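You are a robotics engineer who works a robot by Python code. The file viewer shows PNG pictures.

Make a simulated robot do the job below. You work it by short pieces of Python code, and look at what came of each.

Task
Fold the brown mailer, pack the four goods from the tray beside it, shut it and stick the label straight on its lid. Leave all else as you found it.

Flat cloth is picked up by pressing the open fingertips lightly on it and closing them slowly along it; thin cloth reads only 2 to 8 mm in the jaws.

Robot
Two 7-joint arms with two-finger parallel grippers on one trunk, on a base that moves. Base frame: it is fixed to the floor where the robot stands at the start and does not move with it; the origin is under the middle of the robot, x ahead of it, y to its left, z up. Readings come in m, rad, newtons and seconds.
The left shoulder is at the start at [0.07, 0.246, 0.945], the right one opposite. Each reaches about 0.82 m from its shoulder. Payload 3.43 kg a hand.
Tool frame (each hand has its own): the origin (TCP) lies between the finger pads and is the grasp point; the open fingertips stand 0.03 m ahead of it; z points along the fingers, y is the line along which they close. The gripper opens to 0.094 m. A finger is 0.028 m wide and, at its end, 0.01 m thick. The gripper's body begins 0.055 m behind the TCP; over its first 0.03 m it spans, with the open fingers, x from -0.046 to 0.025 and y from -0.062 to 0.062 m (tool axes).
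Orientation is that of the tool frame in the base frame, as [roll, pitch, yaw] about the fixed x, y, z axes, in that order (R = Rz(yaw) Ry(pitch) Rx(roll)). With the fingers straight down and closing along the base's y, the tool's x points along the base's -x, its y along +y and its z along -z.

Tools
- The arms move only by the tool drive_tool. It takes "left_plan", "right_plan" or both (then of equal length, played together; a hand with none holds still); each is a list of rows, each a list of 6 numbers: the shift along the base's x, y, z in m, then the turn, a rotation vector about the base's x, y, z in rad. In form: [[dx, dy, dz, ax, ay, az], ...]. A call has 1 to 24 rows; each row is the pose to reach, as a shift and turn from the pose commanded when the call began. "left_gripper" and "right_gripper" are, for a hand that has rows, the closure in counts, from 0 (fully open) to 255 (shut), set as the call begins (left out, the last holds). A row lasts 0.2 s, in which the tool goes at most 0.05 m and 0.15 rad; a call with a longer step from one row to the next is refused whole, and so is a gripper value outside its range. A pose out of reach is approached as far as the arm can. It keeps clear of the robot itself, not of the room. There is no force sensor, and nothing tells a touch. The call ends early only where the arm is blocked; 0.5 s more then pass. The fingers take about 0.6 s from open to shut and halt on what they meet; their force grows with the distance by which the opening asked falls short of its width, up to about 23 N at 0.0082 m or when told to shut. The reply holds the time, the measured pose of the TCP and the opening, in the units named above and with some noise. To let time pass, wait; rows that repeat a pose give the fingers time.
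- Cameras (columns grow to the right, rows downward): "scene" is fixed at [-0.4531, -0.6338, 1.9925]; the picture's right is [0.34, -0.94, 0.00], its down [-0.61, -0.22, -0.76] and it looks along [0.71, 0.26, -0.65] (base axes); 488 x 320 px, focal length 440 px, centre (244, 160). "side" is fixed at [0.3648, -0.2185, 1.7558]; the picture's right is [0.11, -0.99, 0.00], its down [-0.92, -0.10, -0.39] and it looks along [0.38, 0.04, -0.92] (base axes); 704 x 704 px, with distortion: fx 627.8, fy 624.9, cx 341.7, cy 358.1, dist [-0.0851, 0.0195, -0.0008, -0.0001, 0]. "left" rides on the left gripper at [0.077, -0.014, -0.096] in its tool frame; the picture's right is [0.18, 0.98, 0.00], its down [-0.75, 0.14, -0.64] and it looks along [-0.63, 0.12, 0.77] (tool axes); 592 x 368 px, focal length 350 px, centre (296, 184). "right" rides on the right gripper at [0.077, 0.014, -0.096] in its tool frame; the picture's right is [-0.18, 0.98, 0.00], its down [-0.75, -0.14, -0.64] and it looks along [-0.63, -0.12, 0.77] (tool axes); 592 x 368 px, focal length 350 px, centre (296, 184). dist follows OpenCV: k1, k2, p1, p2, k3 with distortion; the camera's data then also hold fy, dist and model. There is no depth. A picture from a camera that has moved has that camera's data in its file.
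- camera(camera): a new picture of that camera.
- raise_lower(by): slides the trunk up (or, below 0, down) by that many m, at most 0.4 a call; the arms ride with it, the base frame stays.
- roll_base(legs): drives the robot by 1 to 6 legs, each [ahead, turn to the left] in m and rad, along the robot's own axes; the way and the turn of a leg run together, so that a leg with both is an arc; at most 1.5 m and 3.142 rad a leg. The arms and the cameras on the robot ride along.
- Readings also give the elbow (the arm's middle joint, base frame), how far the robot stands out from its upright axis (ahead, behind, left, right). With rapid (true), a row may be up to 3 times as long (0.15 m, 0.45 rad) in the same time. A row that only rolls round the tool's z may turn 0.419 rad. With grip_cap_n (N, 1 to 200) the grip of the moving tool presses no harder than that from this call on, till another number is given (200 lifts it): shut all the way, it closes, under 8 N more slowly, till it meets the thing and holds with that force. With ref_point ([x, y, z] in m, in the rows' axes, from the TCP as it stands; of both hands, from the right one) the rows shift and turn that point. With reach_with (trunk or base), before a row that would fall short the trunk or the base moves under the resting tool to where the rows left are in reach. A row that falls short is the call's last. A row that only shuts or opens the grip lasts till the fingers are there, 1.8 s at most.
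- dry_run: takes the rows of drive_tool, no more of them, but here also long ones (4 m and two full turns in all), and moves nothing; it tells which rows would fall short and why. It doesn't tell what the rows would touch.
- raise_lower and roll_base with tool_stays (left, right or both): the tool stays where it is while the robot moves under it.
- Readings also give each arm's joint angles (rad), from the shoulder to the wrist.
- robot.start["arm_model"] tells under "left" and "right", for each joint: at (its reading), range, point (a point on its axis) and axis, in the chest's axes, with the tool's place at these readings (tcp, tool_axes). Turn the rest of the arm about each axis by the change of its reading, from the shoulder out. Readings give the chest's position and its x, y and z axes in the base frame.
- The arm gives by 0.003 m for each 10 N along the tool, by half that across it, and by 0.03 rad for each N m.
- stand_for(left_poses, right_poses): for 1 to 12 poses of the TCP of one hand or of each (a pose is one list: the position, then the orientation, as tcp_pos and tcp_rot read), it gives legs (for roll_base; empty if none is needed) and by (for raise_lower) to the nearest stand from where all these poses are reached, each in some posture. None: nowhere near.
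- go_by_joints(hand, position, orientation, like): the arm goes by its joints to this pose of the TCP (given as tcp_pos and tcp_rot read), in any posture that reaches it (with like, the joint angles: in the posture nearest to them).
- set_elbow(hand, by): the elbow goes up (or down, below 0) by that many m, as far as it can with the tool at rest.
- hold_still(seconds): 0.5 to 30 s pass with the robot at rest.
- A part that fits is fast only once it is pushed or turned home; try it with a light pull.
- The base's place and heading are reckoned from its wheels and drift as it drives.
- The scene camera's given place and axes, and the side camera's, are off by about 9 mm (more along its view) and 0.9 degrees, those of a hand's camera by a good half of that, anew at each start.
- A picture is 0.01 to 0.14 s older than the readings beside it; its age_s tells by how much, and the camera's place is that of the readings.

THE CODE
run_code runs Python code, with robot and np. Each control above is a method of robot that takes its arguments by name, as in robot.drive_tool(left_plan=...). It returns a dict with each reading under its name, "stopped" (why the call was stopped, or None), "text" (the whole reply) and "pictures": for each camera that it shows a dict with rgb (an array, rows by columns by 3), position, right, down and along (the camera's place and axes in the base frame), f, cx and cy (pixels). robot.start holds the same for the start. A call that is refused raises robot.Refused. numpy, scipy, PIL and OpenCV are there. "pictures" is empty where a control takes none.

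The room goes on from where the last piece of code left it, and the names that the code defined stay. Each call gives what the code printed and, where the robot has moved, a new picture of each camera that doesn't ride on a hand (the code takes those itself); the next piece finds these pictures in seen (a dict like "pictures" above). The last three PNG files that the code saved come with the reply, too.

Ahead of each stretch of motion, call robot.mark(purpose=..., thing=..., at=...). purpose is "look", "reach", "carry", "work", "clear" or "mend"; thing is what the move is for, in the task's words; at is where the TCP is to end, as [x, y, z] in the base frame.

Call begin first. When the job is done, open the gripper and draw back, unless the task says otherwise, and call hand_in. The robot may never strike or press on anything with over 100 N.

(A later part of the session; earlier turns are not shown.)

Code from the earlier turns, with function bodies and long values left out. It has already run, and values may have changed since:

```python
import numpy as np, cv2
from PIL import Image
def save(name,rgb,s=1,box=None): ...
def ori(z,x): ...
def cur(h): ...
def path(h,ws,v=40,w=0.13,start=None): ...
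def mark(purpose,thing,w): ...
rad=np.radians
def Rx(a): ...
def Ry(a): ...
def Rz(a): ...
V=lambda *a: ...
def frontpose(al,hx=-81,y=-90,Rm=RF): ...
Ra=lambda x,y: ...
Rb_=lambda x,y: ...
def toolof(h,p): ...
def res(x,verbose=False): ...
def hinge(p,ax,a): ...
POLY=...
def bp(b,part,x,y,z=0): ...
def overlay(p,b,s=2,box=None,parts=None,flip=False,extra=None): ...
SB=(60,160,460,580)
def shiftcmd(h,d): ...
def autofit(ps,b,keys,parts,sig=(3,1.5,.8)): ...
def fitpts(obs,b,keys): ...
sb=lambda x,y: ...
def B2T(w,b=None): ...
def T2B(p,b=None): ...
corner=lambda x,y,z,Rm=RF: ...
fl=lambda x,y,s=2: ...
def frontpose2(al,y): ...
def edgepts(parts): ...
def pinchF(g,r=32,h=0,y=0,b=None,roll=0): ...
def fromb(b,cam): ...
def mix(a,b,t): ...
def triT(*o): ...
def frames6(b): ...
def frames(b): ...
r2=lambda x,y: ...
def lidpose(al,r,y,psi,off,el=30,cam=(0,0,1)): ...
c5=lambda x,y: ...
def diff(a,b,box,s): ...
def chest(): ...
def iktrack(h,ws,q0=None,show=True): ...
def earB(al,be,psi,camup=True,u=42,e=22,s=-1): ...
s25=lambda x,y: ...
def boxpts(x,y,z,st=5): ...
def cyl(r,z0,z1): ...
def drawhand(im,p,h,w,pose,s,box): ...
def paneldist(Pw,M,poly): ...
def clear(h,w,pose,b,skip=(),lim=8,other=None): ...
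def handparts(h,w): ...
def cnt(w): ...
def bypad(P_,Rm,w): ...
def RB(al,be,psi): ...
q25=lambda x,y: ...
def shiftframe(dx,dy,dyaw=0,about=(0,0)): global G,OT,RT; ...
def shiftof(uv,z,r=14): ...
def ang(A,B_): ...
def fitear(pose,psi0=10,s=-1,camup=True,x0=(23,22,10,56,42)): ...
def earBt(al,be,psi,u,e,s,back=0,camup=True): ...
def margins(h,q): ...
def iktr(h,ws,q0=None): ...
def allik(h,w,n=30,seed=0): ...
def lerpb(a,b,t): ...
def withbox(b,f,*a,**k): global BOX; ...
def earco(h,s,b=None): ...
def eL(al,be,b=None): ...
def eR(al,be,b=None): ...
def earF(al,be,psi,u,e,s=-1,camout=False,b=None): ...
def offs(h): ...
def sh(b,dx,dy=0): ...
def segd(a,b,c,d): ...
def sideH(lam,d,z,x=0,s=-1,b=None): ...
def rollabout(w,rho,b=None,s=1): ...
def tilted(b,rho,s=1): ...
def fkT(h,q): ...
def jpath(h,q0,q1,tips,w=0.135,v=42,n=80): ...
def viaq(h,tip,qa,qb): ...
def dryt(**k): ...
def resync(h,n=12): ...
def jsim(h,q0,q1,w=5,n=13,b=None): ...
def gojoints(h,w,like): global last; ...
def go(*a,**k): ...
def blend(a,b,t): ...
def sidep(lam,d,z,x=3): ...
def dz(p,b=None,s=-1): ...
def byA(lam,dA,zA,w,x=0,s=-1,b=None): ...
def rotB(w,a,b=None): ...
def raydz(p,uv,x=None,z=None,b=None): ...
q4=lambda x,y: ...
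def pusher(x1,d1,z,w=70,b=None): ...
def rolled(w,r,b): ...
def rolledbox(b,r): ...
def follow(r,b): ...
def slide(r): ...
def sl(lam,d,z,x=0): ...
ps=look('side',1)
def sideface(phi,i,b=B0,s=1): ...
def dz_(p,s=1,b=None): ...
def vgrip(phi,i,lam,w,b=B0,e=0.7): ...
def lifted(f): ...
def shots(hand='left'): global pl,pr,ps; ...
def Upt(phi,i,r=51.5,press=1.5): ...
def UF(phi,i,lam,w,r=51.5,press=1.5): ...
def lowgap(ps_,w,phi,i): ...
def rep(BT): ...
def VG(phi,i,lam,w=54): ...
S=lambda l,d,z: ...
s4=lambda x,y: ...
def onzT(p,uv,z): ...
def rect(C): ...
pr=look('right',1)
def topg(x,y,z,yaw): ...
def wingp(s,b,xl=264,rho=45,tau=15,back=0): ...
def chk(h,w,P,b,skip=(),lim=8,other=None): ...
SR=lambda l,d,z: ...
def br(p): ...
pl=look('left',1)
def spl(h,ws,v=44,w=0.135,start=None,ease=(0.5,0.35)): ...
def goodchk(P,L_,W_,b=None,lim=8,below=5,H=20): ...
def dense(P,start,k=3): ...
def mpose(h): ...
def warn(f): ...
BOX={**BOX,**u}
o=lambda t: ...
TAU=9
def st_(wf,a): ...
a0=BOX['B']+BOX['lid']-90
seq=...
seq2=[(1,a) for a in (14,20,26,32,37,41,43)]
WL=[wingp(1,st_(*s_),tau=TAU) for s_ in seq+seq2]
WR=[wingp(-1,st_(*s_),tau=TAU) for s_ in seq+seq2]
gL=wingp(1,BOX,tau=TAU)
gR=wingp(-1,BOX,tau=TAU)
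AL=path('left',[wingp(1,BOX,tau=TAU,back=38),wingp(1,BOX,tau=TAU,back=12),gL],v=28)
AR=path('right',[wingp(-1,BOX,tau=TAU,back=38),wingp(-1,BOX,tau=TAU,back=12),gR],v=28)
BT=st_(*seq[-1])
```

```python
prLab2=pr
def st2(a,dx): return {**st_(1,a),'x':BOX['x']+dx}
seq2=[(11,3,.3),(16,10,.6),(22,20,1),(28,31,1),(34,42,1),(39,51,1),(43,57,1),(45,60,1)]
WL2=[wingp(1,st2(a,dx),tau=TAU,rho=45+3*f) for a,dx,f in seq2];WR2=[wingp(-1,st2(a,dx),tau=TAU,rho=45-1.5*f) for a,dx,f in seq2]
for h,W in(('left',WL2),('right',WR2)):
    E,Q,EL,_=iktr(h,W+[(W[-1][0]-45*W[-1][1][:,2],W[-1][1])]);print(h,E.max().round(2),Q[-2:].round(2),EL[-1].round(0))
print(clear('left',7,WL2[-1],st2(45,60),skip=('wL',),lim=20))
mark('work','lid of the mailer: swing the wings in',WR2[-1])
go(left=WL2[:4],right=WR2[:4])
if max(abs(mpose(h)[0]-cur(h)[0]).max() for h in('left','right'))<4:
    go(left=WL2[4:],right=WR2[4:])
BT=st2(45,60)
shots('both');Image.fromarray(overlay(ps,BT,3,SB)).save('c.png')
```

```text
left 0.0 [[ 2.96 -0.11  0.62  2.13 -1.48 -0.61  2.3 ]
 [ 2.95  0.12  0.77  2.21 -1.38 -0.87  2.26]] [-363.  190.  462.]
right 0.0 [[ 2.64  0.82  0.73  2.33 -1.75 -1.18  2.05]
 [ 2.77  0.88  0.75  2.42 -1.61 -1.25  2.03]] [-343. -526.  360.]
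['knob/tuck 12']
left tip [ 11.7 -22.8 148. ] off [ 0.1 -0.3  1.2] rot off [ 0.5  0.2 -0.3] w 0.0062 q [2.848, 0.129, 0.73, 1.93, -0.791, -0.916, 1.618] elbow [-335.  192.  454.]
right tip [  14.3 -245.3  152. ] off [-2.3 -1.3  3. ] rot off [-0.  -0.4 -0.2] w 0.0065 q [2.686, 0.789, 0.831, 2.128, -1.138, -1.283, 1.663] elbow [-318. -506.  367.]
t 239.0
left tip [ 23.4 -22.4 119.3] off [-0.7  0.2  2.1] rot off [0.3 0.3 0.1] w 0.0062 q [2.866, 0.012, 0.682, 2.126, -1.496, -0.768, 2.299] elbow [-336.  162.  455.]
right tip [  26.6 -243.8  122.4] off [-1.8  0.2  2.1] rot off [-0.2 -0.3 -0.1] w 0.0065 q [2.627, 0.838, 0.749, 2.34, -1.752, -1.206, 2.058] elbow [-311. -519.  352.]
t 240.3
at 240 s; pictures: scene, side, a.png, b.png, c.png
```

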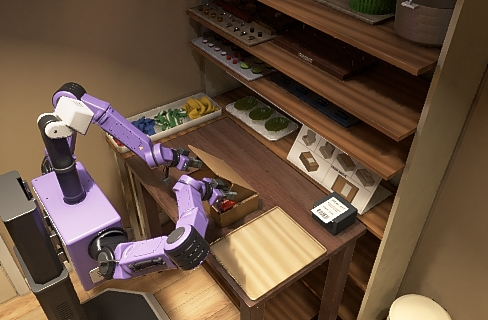

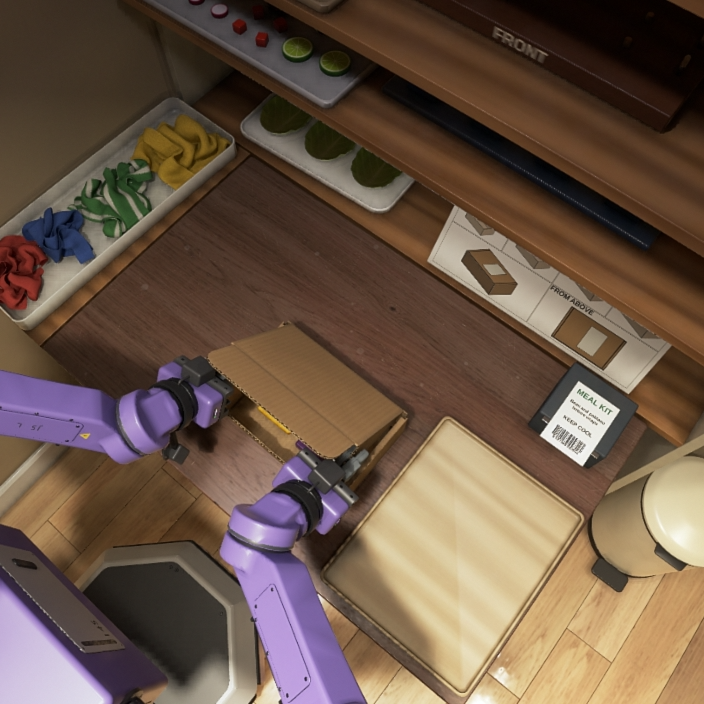

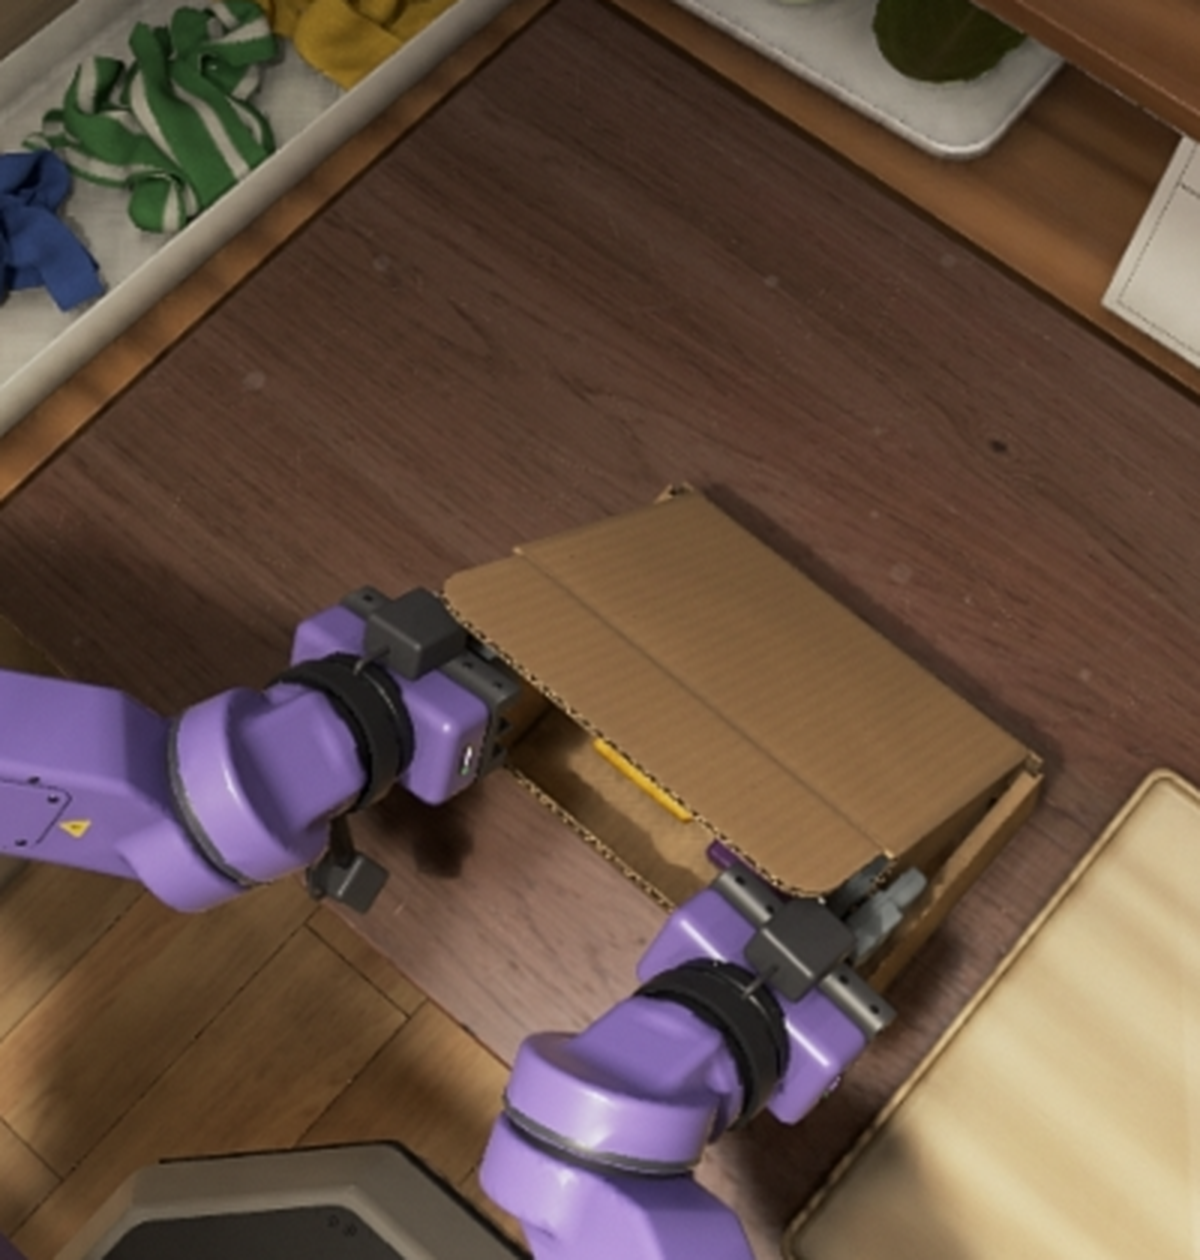

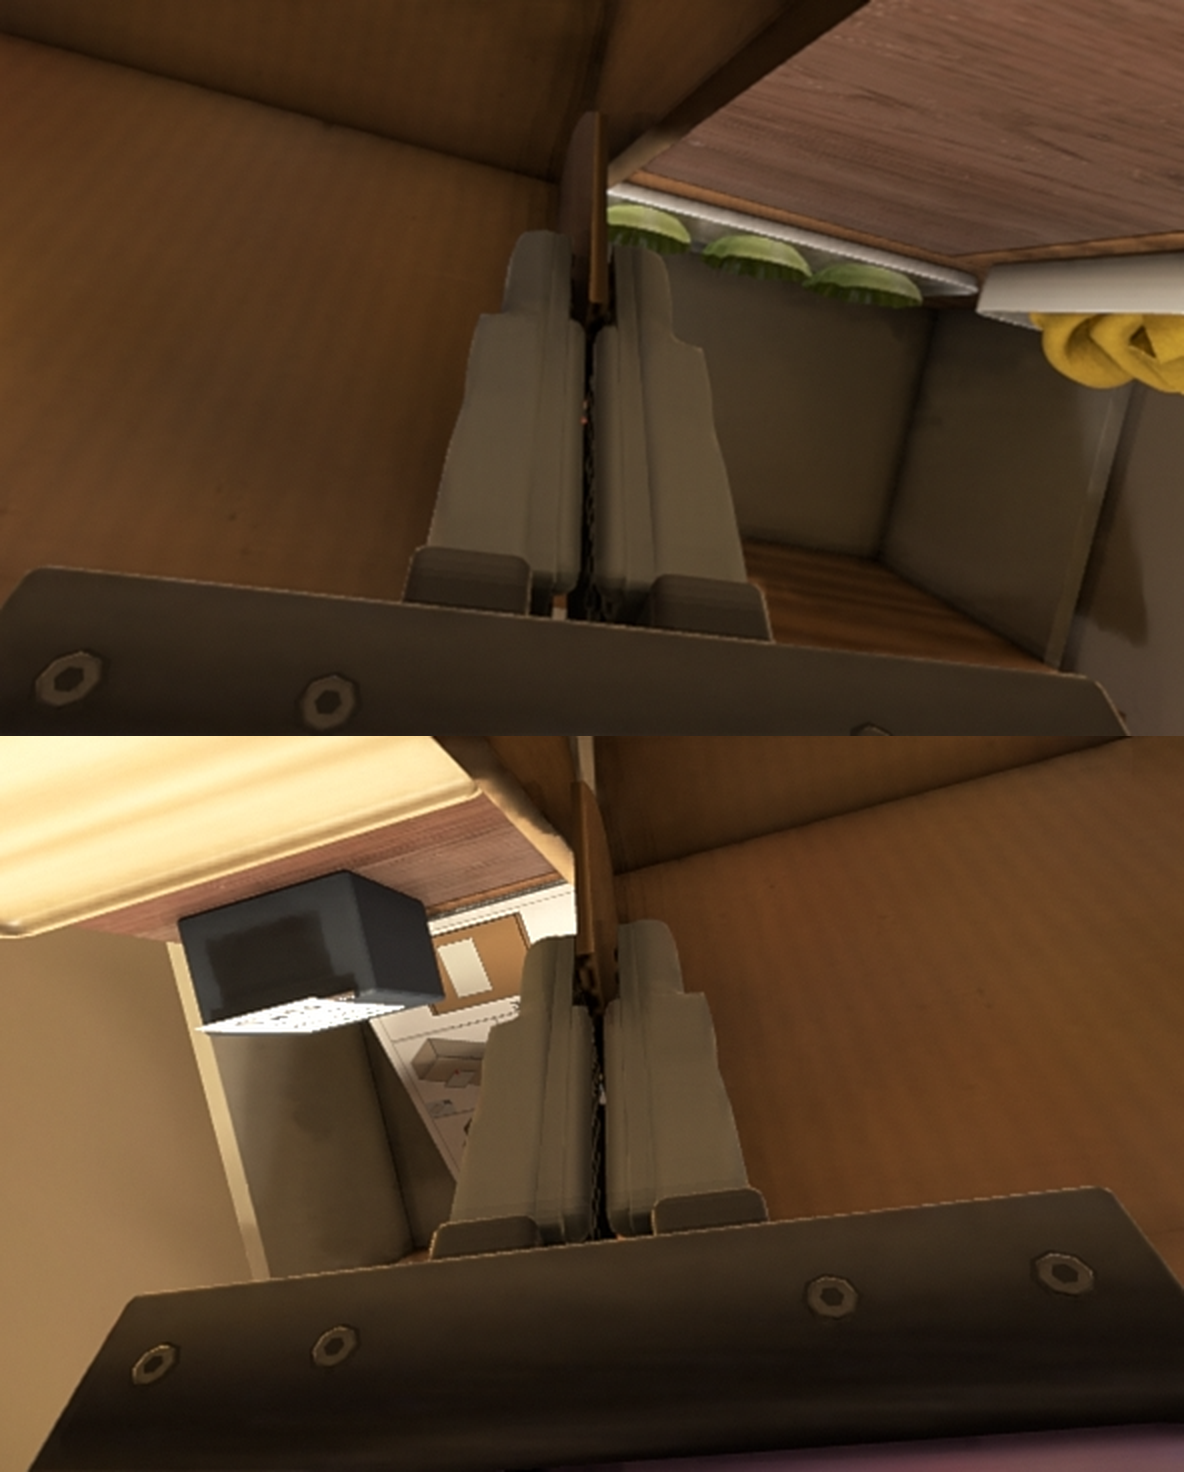

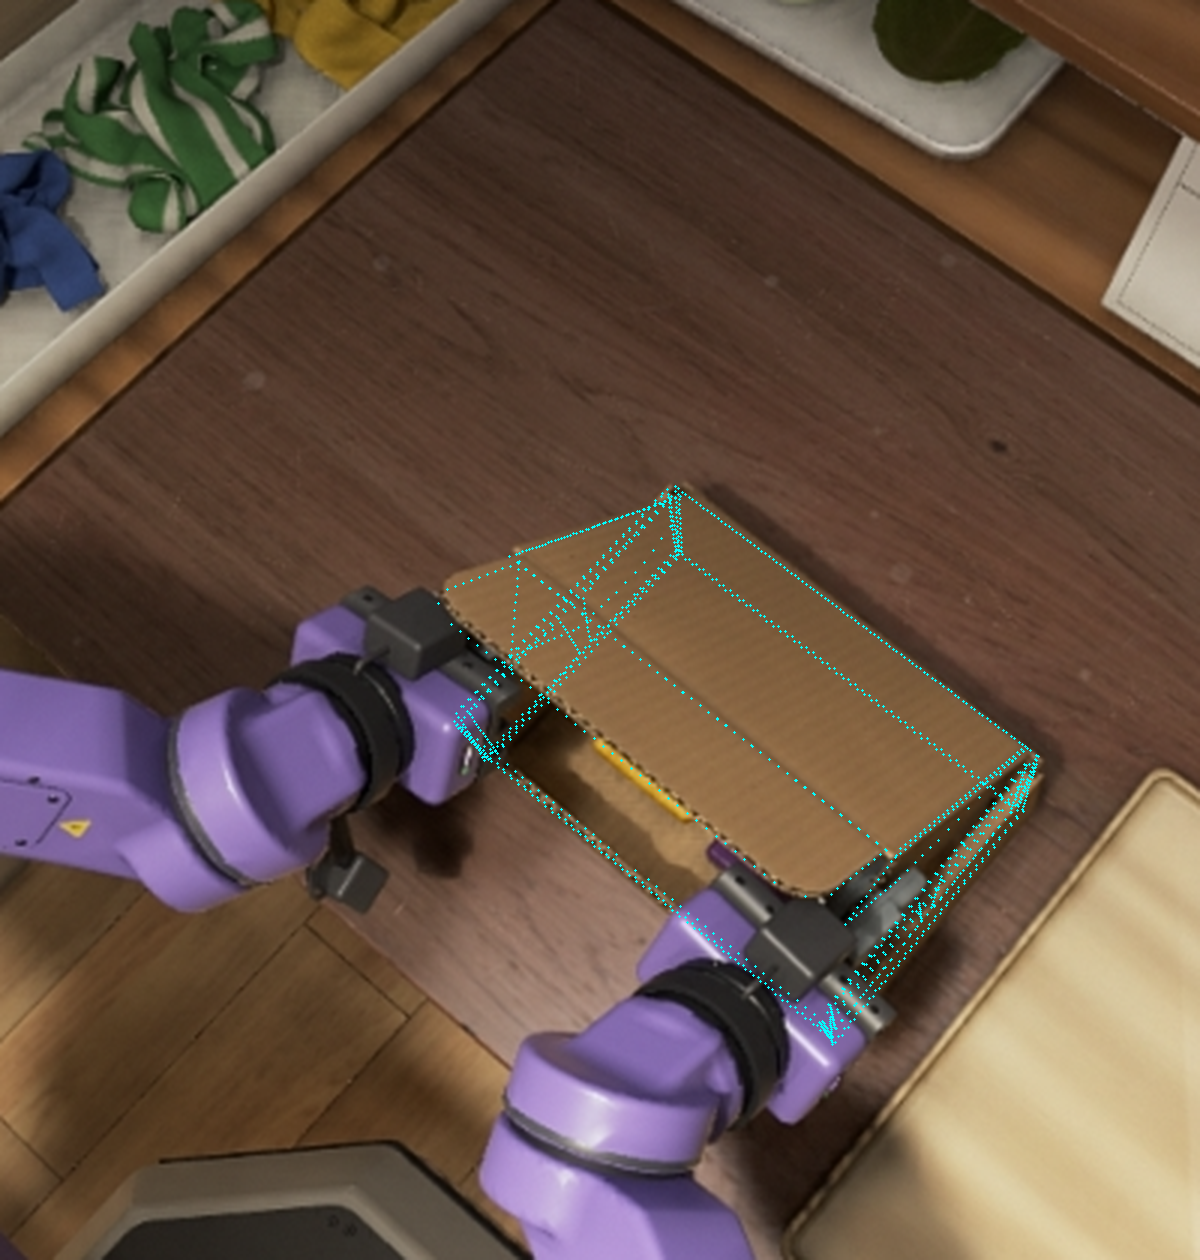

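```python
prLab3=pr
obs=[(ps,sb(688,485),'B',(159.5,122.5,-2.4)),(ps,sb(1042,761),'B',(159.5,-122.5,-2.4)),(ps,sb(516,549),'lid',(319,115.5,-2.4)),(ps,sb(891,853),'lid',(319,-115.5,-2.4)),(ps,sb(669,487),'oL',(82.5,204.5,-2.4)),(ps,sb(1039,779),'oR',(82.5,-204.5,-2.4))]
u=fitpts(obs,BT,['x','y','yaw','lid','B']);print(u)
u=fitpts(obs,{**BT,'B':84.5},['x','y','yaw','lid']);print(u)
BOX={**BT,**u,'B':84.5,'wL':89,'wR':89}
def backstop(lean,y0,z0,w,gap=0,b=None):
    b=b or BOX;xw=81+1.2+(77+1.2)*np.cos(rad(b['B']))
    return B2T((V(xw+w/2+15+gap,y0,z0),ori((0,-np.sin(rad(lean)),-np.cos(rad(lean))),(0,np.cos(rad(lean)),-np.sin(rad(lean))))),b)
for lean,y0,z0,w in ((35,20,55,22),(42,20,56,22),(42,30,58,22),(48,20,58,24)):
    k=backstop(lean,y0,z0,w);P=path('left',[(V(-10,40,160),blend(cur('left'),k,0.15)[1]),(V(120,60,150),blend(cur('left'),k,0.8)[1]),k],v=45)
    E,Q,EL,WR_=iktr('left',P);print(lean,y0,z0,k[0].round(0),E.max().round(2),Q[-1].round(2),EL[-1].round(0),clear('left',w,k,BOX,lim=20),Q[:,5].max().round(2))
```

```text
res [-0.6 -0.8 -0.3  0.   0.  -0.8  0.9  1.4  0.2  0.3 -0.5 -0.5]
{'x': 42.63, 'y': -133.23, 'yaw': -1.23, 'lid': 51.3, 'B': 83.51}
res [-0.9 -0.5 -0.5  0.3 -0.1 -0.8  0.9  1.4  0.5  0.1 -0.2 -0.8]
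{'x': 43.29, 'y': -133.34, 'yaw': -1.21, 'lid': 50.05}
35 20 55 [ 159. -116.   55.] 0.0 [ 1.71 -0.12  1.28  0.31 -0.16 -1.66 -0.73] [-156.  116.  212.] ['f-/B 0', 'f-/lid 0', 'rail/lid 9', 'body/lid 20'] -0.66
42 20 56 [ 159. -116.   56.] 0.0 [ 1.7   0.01  1.31  0.49 -0.14 -1.53 -0.8 ] [-151.  152.  212.] ['f-/B 0', 'f-/lid 0', 'rail/lid 3', 'rail/wL 15', 'body/lid 14', 'body/wL 18'] -0.6
42 30 58 [ 160. -106.   58.] 0.0 [ 1.71  0.05  1.3   0.53 -0.14 -1.52 -0.8 ] [-150.  163.  215.] ['f-/B 0', 'f-/lid 0', 'rail/lid 5', 'rail/wL 10', 'body/lid 15', 'body/wL 16'] -0.6
48 20 58 [ 160. -116.   58.] 0.0 [ 1.68  0.07  1.34  0.55 -0.11 -1.47 -0.86] [-149.  169.  206.] ['f-/B 0', 'f-/lid 0', 'rail/B 19', 'rail/lid 0', 'rail/wL 8', 'body/lid 9', 'body/wL 12'] -0.51
at 240 s; pictures: none, as the robot has not moved
```

```python
YP=72
def lidst(a,th,b=None): b=b or BOX;return {**b,'lid':a+90-b['B'],'tuck':th}
def xz(part,xl,st,z=-2.4): q=T2B(bp(st,part,xl,0,z),st);return V(q[0],q[2])
def handxz(c,beta,b=None,y=None):
    return B2T((V(c[0],YP if y is None else y,c[1]),ori((-np.cos(rad(beta)),0,-np.sin(rad(beta))),(0,-1,0))),b or BOX)
def onA(a,th,beta,w=70,r=51,press=1.0):
    st=lidst(a,th);u=V(np.sin(rad(beta)),-np.cos(rad(beta)));psi=90+a+th;n=V(np.cos(rad(psi-90)),np.sin(rad(psi-90)))
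    if u@n>0: c=xz('tuck',319+r+7.5,st)-n*press+u*(w/2+9)
    else: c=xz('tuck',319+r,st)-n*press+u*(w/2+1.5)
    return handxz(c,beta)
def onB(a,beta,bb,w=70,press=1.0):
    st=lidst(a,90);u=V(np.sin(rad(beta)),-np.cos(rad(beta)));n=V(np.cos(rad(a)),np.sin(rad(a)))
    if u@n>0: c=xz('lid',319-bb,st)-n*press-u*(w/2+1.5)
    else: c=xz('lid',319-bb-7.5,st)-n*press-u*(w/2+9)
    return handxz(c,beta)
def Bgap(w_,a,w=70):
    st=lidst(a,90);q=T2B(w_[0],st);c=V(q[0],q[2]);zb=T2B(w_[0]-w_[1][:,2],st)-q;u=V(zb[2],-zb[0]);n=V(np.cos(rad(a)),np.sin(rad(a)));t=V(np.sin(rad(a)),-np.cos(rad(a)))
    d=c+u*(w/2+1.5)-xz('lid',319,st);return round(d@n,1),round(d@t,1)
A0=BOX['B']+BOX['lid']-90;print(A0)
for th,be in ((0,76),(20,79),(40,82),(60,86),(80,90),(102,94)):
    w_=onA(A0,th,be);print(th,w_[0].round(0),Bgap(w_,A0),clear('right',70,w_,lidst(A0,th),skip=('tuck',),lim=12))
for a in (55,62,68):
    w_=onA(a,102,a+48);print(a,w_[0].round(0),Bgap(w_,a),xz('tuck',391,lidst(a,102)).round(1),clear('right',70,w_,lidst(a,102),skip=('tuck','lid'),lim=12))
KB=backstop(55,70,55,0);print(KB[0],clear('left',0,KB,BOX,lim=20))
Lc=cur('left');Rc=cur('right');bk=lambda w_,d:(w_[0]-d*w_[1][:,2],w_[1])
L1=bk(Lc,50);R1=bk(Rc,50);oL=lambda t:blend(L1,KB,t)[1]
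PL=[bk(Lc,14),bk(Lc,36)]+spl('left',[L1,(V(-22,20,158),oL(.12)),(V(25,70,150),oL(.42)),(V(110,62,115),oL(.78)),(V(165,5,75),oL(.97)),(KB[0]+V(12,12,6),KB[1])],start=bk(Lc,36),ease=(1,.5))
preA=onA(A0,0,76,press=-14);oR=lambda t:blend(R1,preA,t)[1]
PR=[bk(Rc,14),bk(Rc,36)]+spl('right',[R1,(V(-45,-255,182),oR(.15)),(V(-72,-245,232),oR(.4)),(V(-62,-185,282),oR(.68)),(V(-15,-100,282),oR(.92)),preA],start=bk(Rc,36),ease=(1,.5))
print(len(PL),len(PR),preA[0])
DL=dense(PL,Lc);DR=dense(PR,Rc)
chk('left',22,DL[8:],BOX,lim=9);chk('right',22,DR[8:20],BOX,lim=9);chk('right',70,DR[18:],BOX,lim=9,other=('left',22,DL[18:]))
for h,P in(('left',PL+[KB]),('right',PR+[onA(A0,th,76+18*th/102) for th in range(0,103,17)]+[onA(a,102,a+48) for a in(55,62,68)]+[onB(a,be,60) for a,be in((72,95),(80,84),(91,78))])):
    E,Q,EL,_=iktr(h,P);print(h,E.max().round(2),Q.min(0).round(2),Q.max(0).round(2),np.abs(np.diff(Q,axis=0)).max(0).round(2))
```

```text
44.55000000000001
0 [ 23. -61. 222.] (np.float64(41.0), np.float64(10.2)) []
20 [ 12. -61. 208.] (np.float64(24.5), np.float64(11.3)) []
40 [  7. -61. 191.] (np.float64(10.6), np.float64(18.8)) ['f-/lid 11']
60 [  8. -61. 175.] (np.float64(3.1), np.float64(29.0)) ['f-/lid 3']
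80 [ 16. -61. 162.] (np.float64(0.6), np.float64(42.2)) ['f-/lid 1']
102 [ 30. -61. 151.] (np.float64(4.3), np.float64(57.9)) ['f-/lid 4']
55 [ 18. -61. 130.] (np.float64(3.1), np.float64(59.3)) [-71.4 102.6] []
62 [ 13. -61. 115.] (np.float64(3.1), np.float64(59.3)) [-73.3  82.9] []
68 [  9. -61. 102.] (np.float64(3.1), np.float64(59.3)) [-73.  66.] []
[149.44   -65.5664  55.    ] ['f+/B 15', 'f+/lid 15', 'f+/eBL 16', 'f+/wL 18', 'f-/B 0', 'f-/lid 0', 'f-/eBL 1', 'f-/wL 3', 'f-/oL 7', 'f-/sL 11', 'f-/iL 11', 'rail/lid 15', 'rail/wL 15']
17 19 [ 33.928  -61.1262 232.3125]
left 37 [164.  -4.  73.] ['f-/B 9']
left 38 [164. -18.  69.] ['f-/B 8', 'f-/lid 8']
left 39 [164. -32.  65.] ['f-/B 3', 'f-/lid 3', 'f-/eBL 4', 'f-/wL 6']
left 40 [163. -39.  63.] ['f-/B 2', 'f-/lid 2', 'f-/eBL 3', 'f-/wL 5']
left 41 [162. -46.  62.] ['f-/B 1', 'f-/lid 2', 'f-/eBL 3', 'f-/wL 4', 'f-/oL 9']
left 42 [161. -54.  61.] ['f-/B 1', 'f-/lid 1', 'f-/eBL 2', 'f-/wL 4', 'f-/oL 8']
left 0.0 [ 1.67  0.03  0.47  0.7  -1.69 -1.49 -1.  ] [ 2.96  1.06  1.32  2.4   0.03 -0.45  2.3 ] [0.21 0.23 0.18 0.33 0.29 0.2  0.47]
right 0.01 [ 2.19 -0.38  0.23  0.29 -1.71 -2.84 -0.75] [ 2.95  1.12  1.11  2.46  1.28 -0.79  2.04] [0.26 0.24 0.61 0.41 0.59 0.54 0.51]
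at 240 s; pictures: none, as the robot has not moved
```

```python
bet=lambda th:np.interp(th,[0,40,70,90,102],[92,94,98,99,98])
for th in (0,20,40,60,80,102):
    w_=onA(A0,th,bet(th));print(th,w_[0].round(0),Bgap(w_,A0),clear('right',70,w_,lidst(A0,th),skip=('tuck',),lim=12))
preA=onA(A0,0,92,press=-14);oR=lambda t:blend(R1,preA,t)[1]
PR=[bk(Rc,14),bk(Rc,36)]+spl('right',[R1,(V(-45,-255,182),oR(.15)),(V(-70,-245,228),oR(.4)),(V(-60,-190,268),oR(.68)),(V(-12,-105,264),oR(.92)),preA],start=bk(Rc,36),ease=(1,.5))
KB0=backstop(55,70,55,3,gap=8)
PL=[bk(Lc,14),bk(Lc,36)]+spl('left',[L1,(V(-22,20,158),oL(.12)),(V(25,70,150),oL(.42)),(V(110,62,115),oL(.78)),(V(165,5,75),oL(.97)),KB0],start=bk(Lc,36),ease=(1,.5))
DL=dense(PL,Lc);DR=dense(PR,Rc);print(len(PL),len(PR))
w_=warn(lambda:(chk('left',22,DL[8:18],BOX,lim=9),chk('left',3,DL[15:],BOX,lim=6),chk('right',22,DR[8:21],BOX,lim=9),chk('right',70,DR[18:],BOX,lim=9,other=('left',22,DL[18:]))))
for h,P in(('left',PL+[KB]),('right',PR+[onA(A0,th,bet(th)) for th in range(0,103,17)]+[onA(a,102,a+47) for a in(55,62,68)]+[onB(a,be,60) for a,be in((72,95),(80,84),(91,78))])):
    E,Q,EL,_=iktr(h,P);print(h,E.max().round(2),Q.min(0).round(2),Q.max(0).round(2),np.abs(np.diff(Q,axis=0)).max(0).round(2))
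print(dryt(left=PL+[PL[-1]]*(len(PR)-len(PL)),right=PR+[PR[-1]]*(len(PL)-len(PR))))
```

```text
0 [ 25. -61. 234.] (np.float64(58.3), np.float64(-4.1)) []
20 [ 13. -61. 218.] (np.float64(39.2), np.float64(-1.6)) []
40 [  7. -61. 199.] (np.float64(22.5), np.float64(7.4)) []
60 [  8. -61. 182.] (np.float64(12.3), np.float64(19.2)) []
80 [ 15. -61. 167.] (np.float64(7.6), np.float64(33.9)) ['f-/lid 8']
102 [ 29. -61. 153.] (np.float64(7.5), np.float64(53.9)) ['f-/lid 8']
18 18
right 32 [ 20. -73. 252.] ['f+/tuck 8']
left 0.0 [ 1.66  0.03  0.47  0.72 -1.69 -1.5  -1.  ] [ 2.96  1.06  1.32  2.4   0.04 -0.44  2.3 ] [0.2  0.23 0.17 0.29 0.26 0.19 0.45]
right 0.0 [ 2.12 -0.06  0.75  0.78 -1.71 -2.23 -0.04] [ 2.96  1.1   1.16  2.46  0.02 -1.22  2.04] [0.13 0.17 0.04 0.3  0.43 0.3  0.25]
every row is in reach
at 240 s; pictures: scene, side
```

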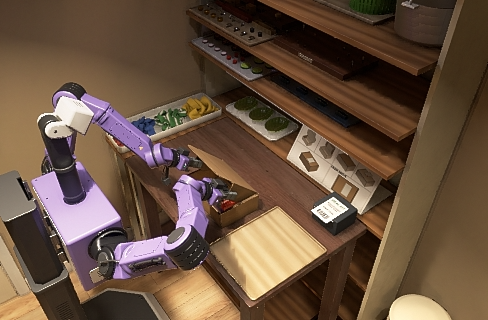

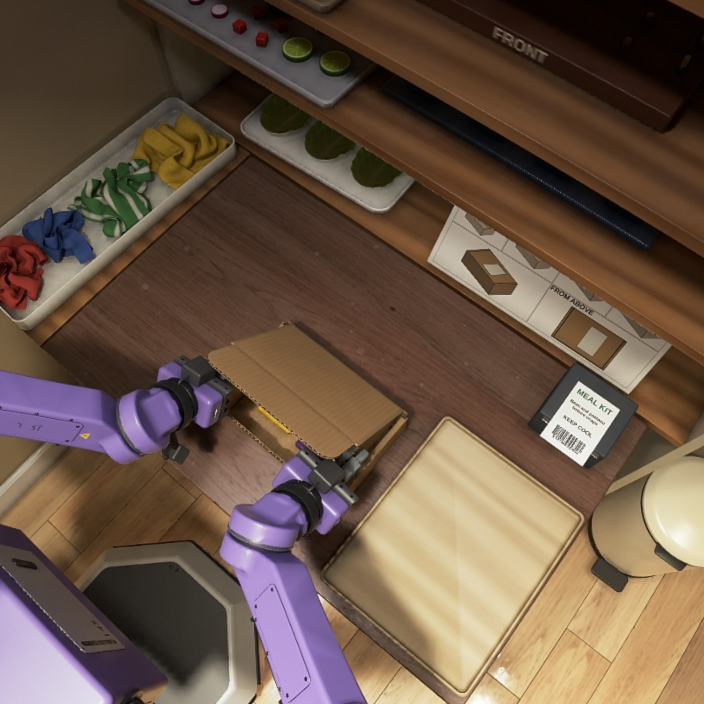

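```python
sh=lambda w_,dy:(w_[0]+V(0,dy,0),w_[1])
mark('clear','wings of the lid',R1)
go(left=[sh(Lc,2)],right=[sh(Rc,-2)],lg=cnt(22),rg=cnt(22),quiet=True)
go(left=[sh(PL[0],4),sh(PL[1],4)]+PL[2:4],right=[sh(PR[0],-4),sh(PR[1],-4)]+PR[2:4])
shots('both');Image.fromarray(overlay(ps,BOX,3,SB)).save('a.png')
```

```text
left tip [-23.8  27.2 159. ] off [-2.5 -0.7  1.1] rot off [ 0.7  0.1 -0. ] w 0.0225 q [2.796, 0.661, 0.838, 2.388, -1.571, -1.059, 1.991] elbow [-340.  339.  400.]
right tip [ -47.2 -253.9  185.3] off [ 1.1  1.  -1.7] rot off [ 0.3 -0.1  0. ] w 0.0226 q [2.677, 1.155, 1.052, 2.45, -1.285, -1.478, 1.637] elbow [-355. -572.  301.]
t 243.9
at 244 s; pictures: scene, side, b.png, a.png
```

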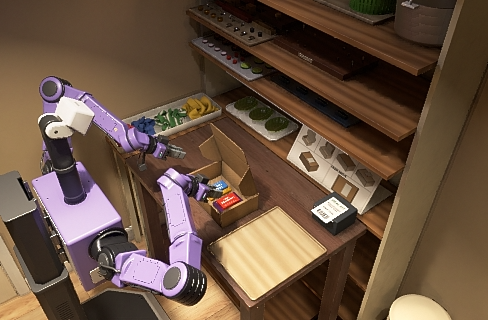

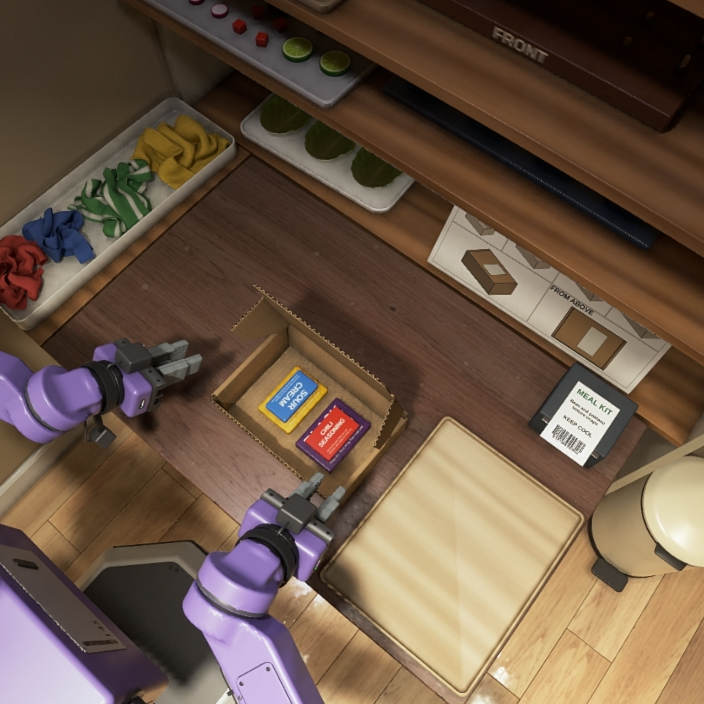

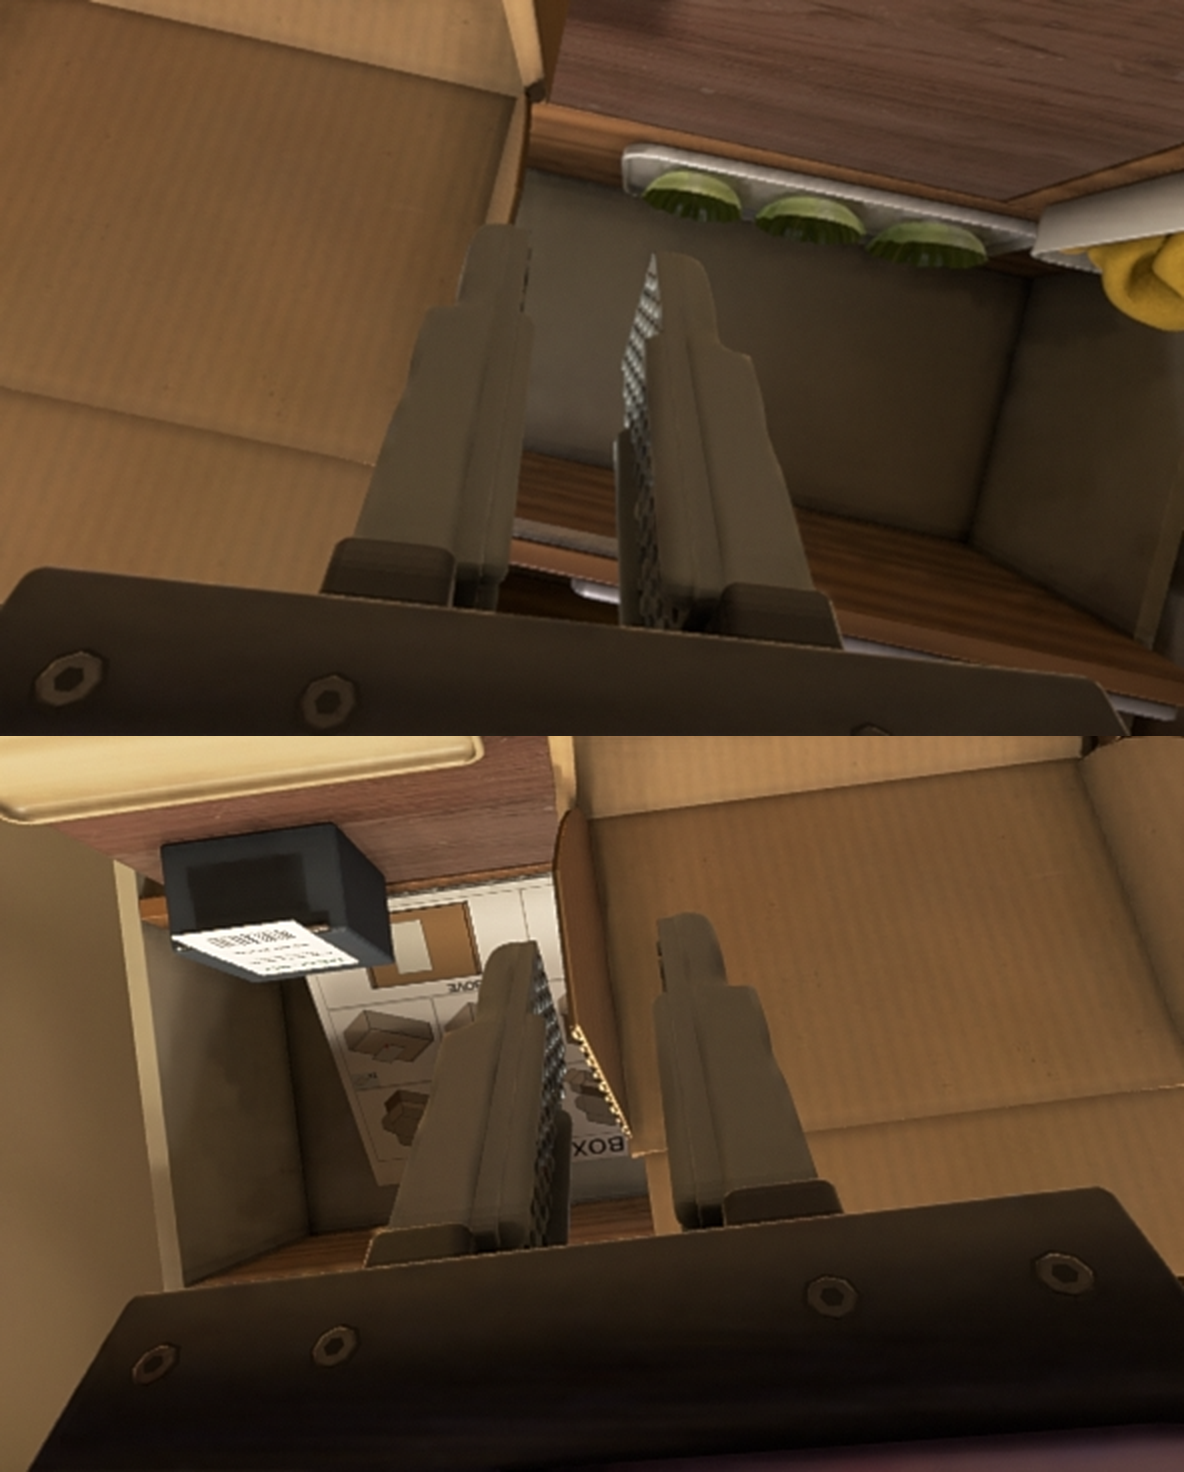

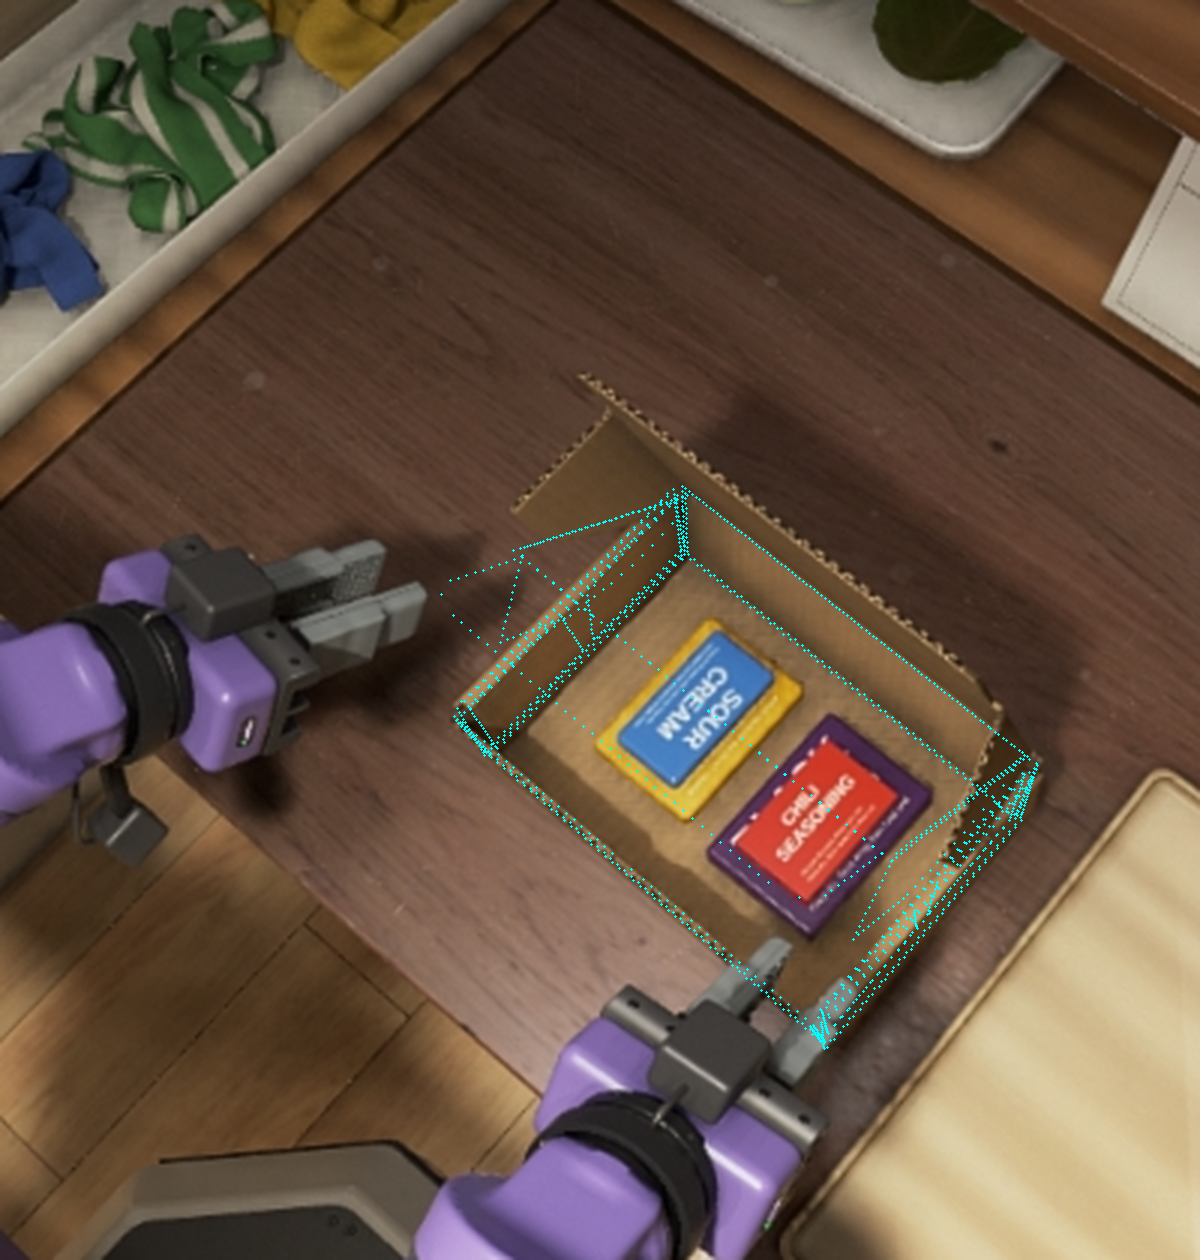

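```python
prLab4=pr
obs=[(ps,sb(610,411),'lid',(319,115.5,-1.2)),(ps,sb(1001,706),'lid',(319,-115.5,-1.2)),(ps,sb(514,511),'wL',(288,183,-1.2)),(ps,sb(951,860),'wR',(288,-183,-1.2)),(ps,sb(454,714),'F',(-160,122.5,-2.4)),(ps,sb(1039,779),'oR',(82.5,-204.5,-2.4)),
(pr,r2(634,1155-736),'lid',(319,-115.5,-1.2)),(pr,r2(575,1028-736),'wR',(288,-183,-1.2)),(pr,r2(1083,759-736),'lid',(159.5,115.5,0)),(pr,r2(590,819-736),'lid',(159.5,-115.5,0)),(pl,r2(517,96),'lid',(159.5,115.5,0))]
u=fitpts(obs,{**BOX,'lid':20,'wL':85,'wR':85},['x','y','yaw','lid','B','F','wL','wR']);print(u)
BT={**BOX,**u}
for k,s in(('wL',1),('wR',-1)):
    for xy in POLY[k][:5]: print(k,xy,T2B(bp(BT,k,*xy,-2.4),BT).round(1))
save('a.png',br(pl),8,(225,0,305,130));save('b.png',br(pr),8,(250,0,330,130));save('c.png',ps['rgb'],8,(220,270,320,390))
```

```text
res [-2.7 -1.4 -0.5  0.4 -1.3  1.  -2.9 -1.7  0.5  0.5 -2.3 -0.9 -2.   0.5 -1.3  1.9 -2.5 -0.2 -2.5  2.1  3.8 -0.4]
{'x': 39.33, 'y': -131.99, 'yaw': -0.27, 'lid': 22.86, 'B': 81.94, 'F': 91.54, 'wL': 76.11, 'wR': 76.64}
wL (162, 115.5) [ 91.6 116.7  79. ]
wL (166, 135) [ 72.3 121.3  78. ]
wL (181, 154) [ 50.7 125.9  87.8]
wL (201, 168) [ 32.4 129.3 103.7]
wL (228, 183) [ 11.4 132.9 126.1]
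wR (162, -115.5) [  91.6 -116.7   79. ]
wR (166, -135) [  72.3 -121.2   78. ]
wR (181, -154) [  50.6 -125.6   87.8]
wR (201, -168) [  32.3 -128.8  103.7]
wR (228, -183) [  11.3 -132.3  126. ]
at 244 s; pictures: a.png, b.png, c.png
```

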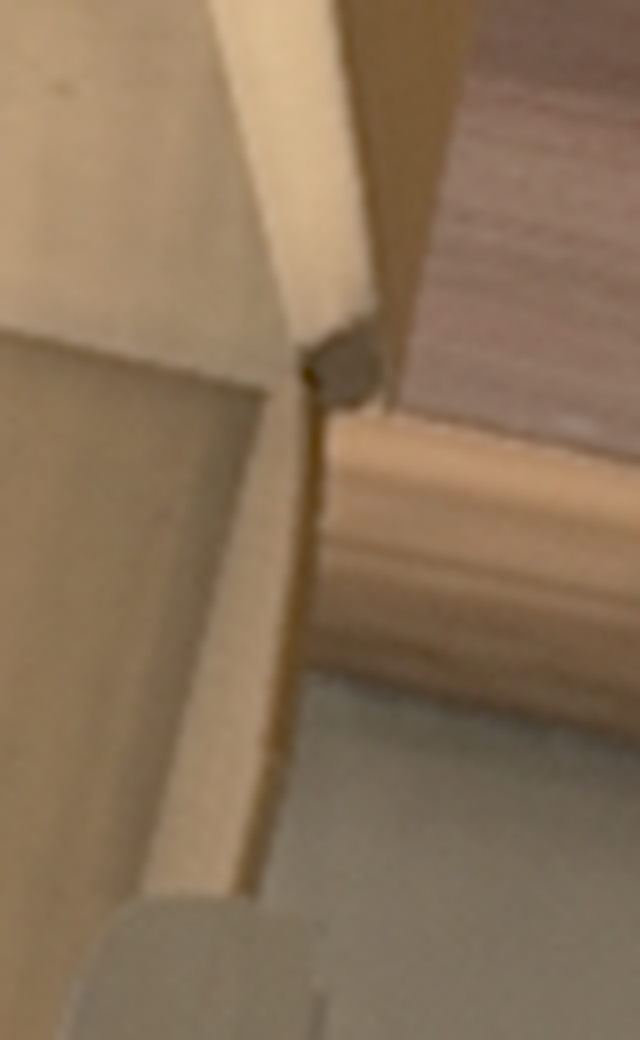

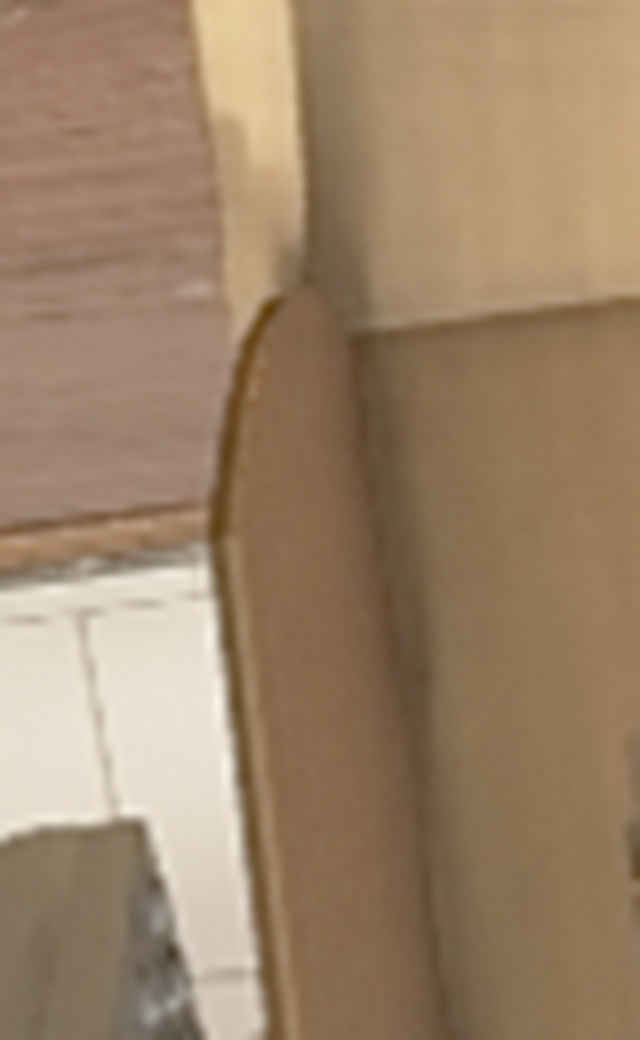

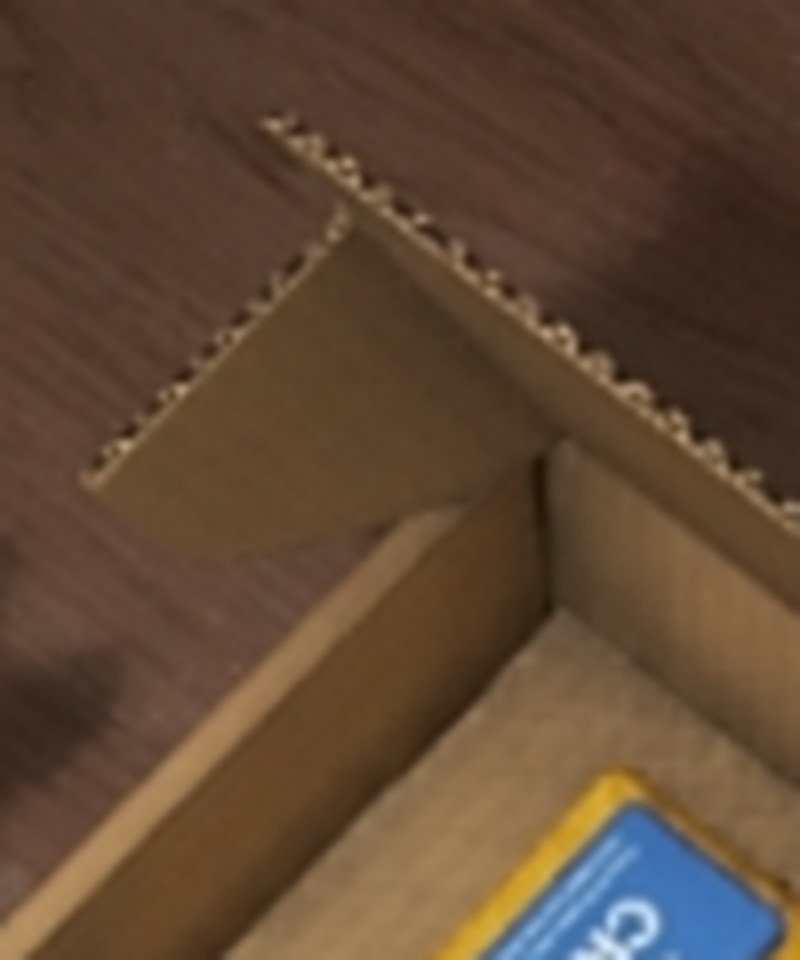

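```python
u=fitpts(obs,{**BT,'B':83.5,'F':85},['x','y','yaw','lid','wL','wR']);print(u)
BOX={**BT,**u,'B':83.5,'F':85};A0=BOX['B']+BOX['lid']-90;print(A0)
YP=-42
def lidst(a,th,b=None):
    b=b or BOX;wa=np.interp(a,[15,29,45],[76,83,86]);return {**b,'lid':a+90-b['B'],'tuck':th,'wL':wa,'wR':wa}
def tuckp(a,th,back=0,y=80,xl=359):
    M=frames(lidst(a,th))['tuck'];z=-M[:3,0];return ((M@[xl,y,-1.2,1])[:3]-z*back,ori(z,M[:3,1]))
Lc=cur('left');Rc=cur('right');gT=tuckp(A0,0);pT=tuckp(A0,0,back=48);print(gT[0],pT[0])
oL=lambda t:blend(Lc,pT,t)[1]
PL=spl('left',[(V(-15,30,220),oL(.3)),(V(10,5,300),oL(.68)),(V(45,-35,328),oL(.93)),pT])
rot=[(A0+(32-A0)*f,72*f) for f in (0.03,0.1,0.18,0.26,0.34,0.42,0.5,0.58,0.66,0.74,0.82,0.9,0.97,1)]
RL=[tuckp(*s_) for s_ in rot]
E,Q,EL,WR_=iktr('left',PL+[gT]+RL+[sh(RL[-1],60)]);print(len(PL),E.max().round(2));print(Q[len(PL)-1::3].round(2),Q[-1].round(2),EL[-1].round(0))
chk('left',26,dense(PL,Lc),BOX,lim=10)
for w_,s_ in list(zip(RL,rot))[::3]+[(RL[-1],rot[-1])]: print(np.round(s_),w_[0].round(0),clear('left',7,w_,lidst(*s_),skip=('tuck',),lim=20))
for a,th,be in ((32,72,88),(34,80,90),(38,92,91),(42,102,92),(45,102,92)):
    w_=onA(a,th,be);print(a,th,be,w_[0].round(0),Bgap(w_,a),clear('right',70,w_,lidst(a,th),skip=('tuck',),lim=10,other=('left',7,RL[-1])))
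```

```text
res [-2.5 -1.8 -1.   0.6 -0.9  0.6 -3.1 -1.5 -2.4  2.8 -1.5 -1.9 -1.7  0.6 -1.4  1.8 -3.3  0.7 -2.5  2.3  3.8  0.4]
{'x': 42.02, 'y': -131.51, 'yaw': -0.59, 'lid': 21.5, 'wL': 76.64, 'wR': 76.16}
15.0
[ 81.0938 -51.9081 269.4976] [ 68.6712 -51.7802 315.862 ]
14 0.0
[[ 2.35 -0.07  1.22  0.63 -0.17 -2.22 -0.13]
 [ 2.41  0.15  1.19  1.15 -0.51 -1.77 -0.14]
 [ 2.59  0.31  1.12  1.69 -1.   -1.38  0.1 ]
 [ 2.73  0.29  0.99  2.05 -1.53 -1.24  0.6 ]
 [ 2.76  0.1   0.87  2.24 -1.9  -1.51  1.26]
 [ 2.69 -0.14  0.76  2.25 -1.9  -1.91  1.73]] [ 2.75 -0.04  0.62  2.39 -2.04 -1.9   1.8 ] [-305.  148.  439.]
[16.  2.] [ 78. -52. 269.] []
[19. 19.] [ 55. -52. 259.] []
[24. 36.] [ 35. -51. 243.] []
[28. 53.] [ 19. -51. 225.] []
[31. 70.] [ 10. -51. 205.] []
[32. 72.] [  9. -51. 202.] []
32 72 88 [  34. -173.  199.] (np.float64(10.9), np.float64(24.9)) []
34 80 90 [  32. -173.  188.] (np.float64(9.1), np.float64(31.8)) ['f-/lid 9']
38 92 91 [  31. -173.  170.] (np.float64(6.1), np.float64(45.5)) ['f-/lid 6']
42 102 92 [  31. -173.  155.] (np.float64(4.8), np.float64(57.3)) ['f-/lid 5']
45 102 92 [  27. -173.  148.] (np.float64(2.3), np.float64(60.2)) ['f-/lid 2']
at 244 s; pictures: none, as the robot has not moved
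```

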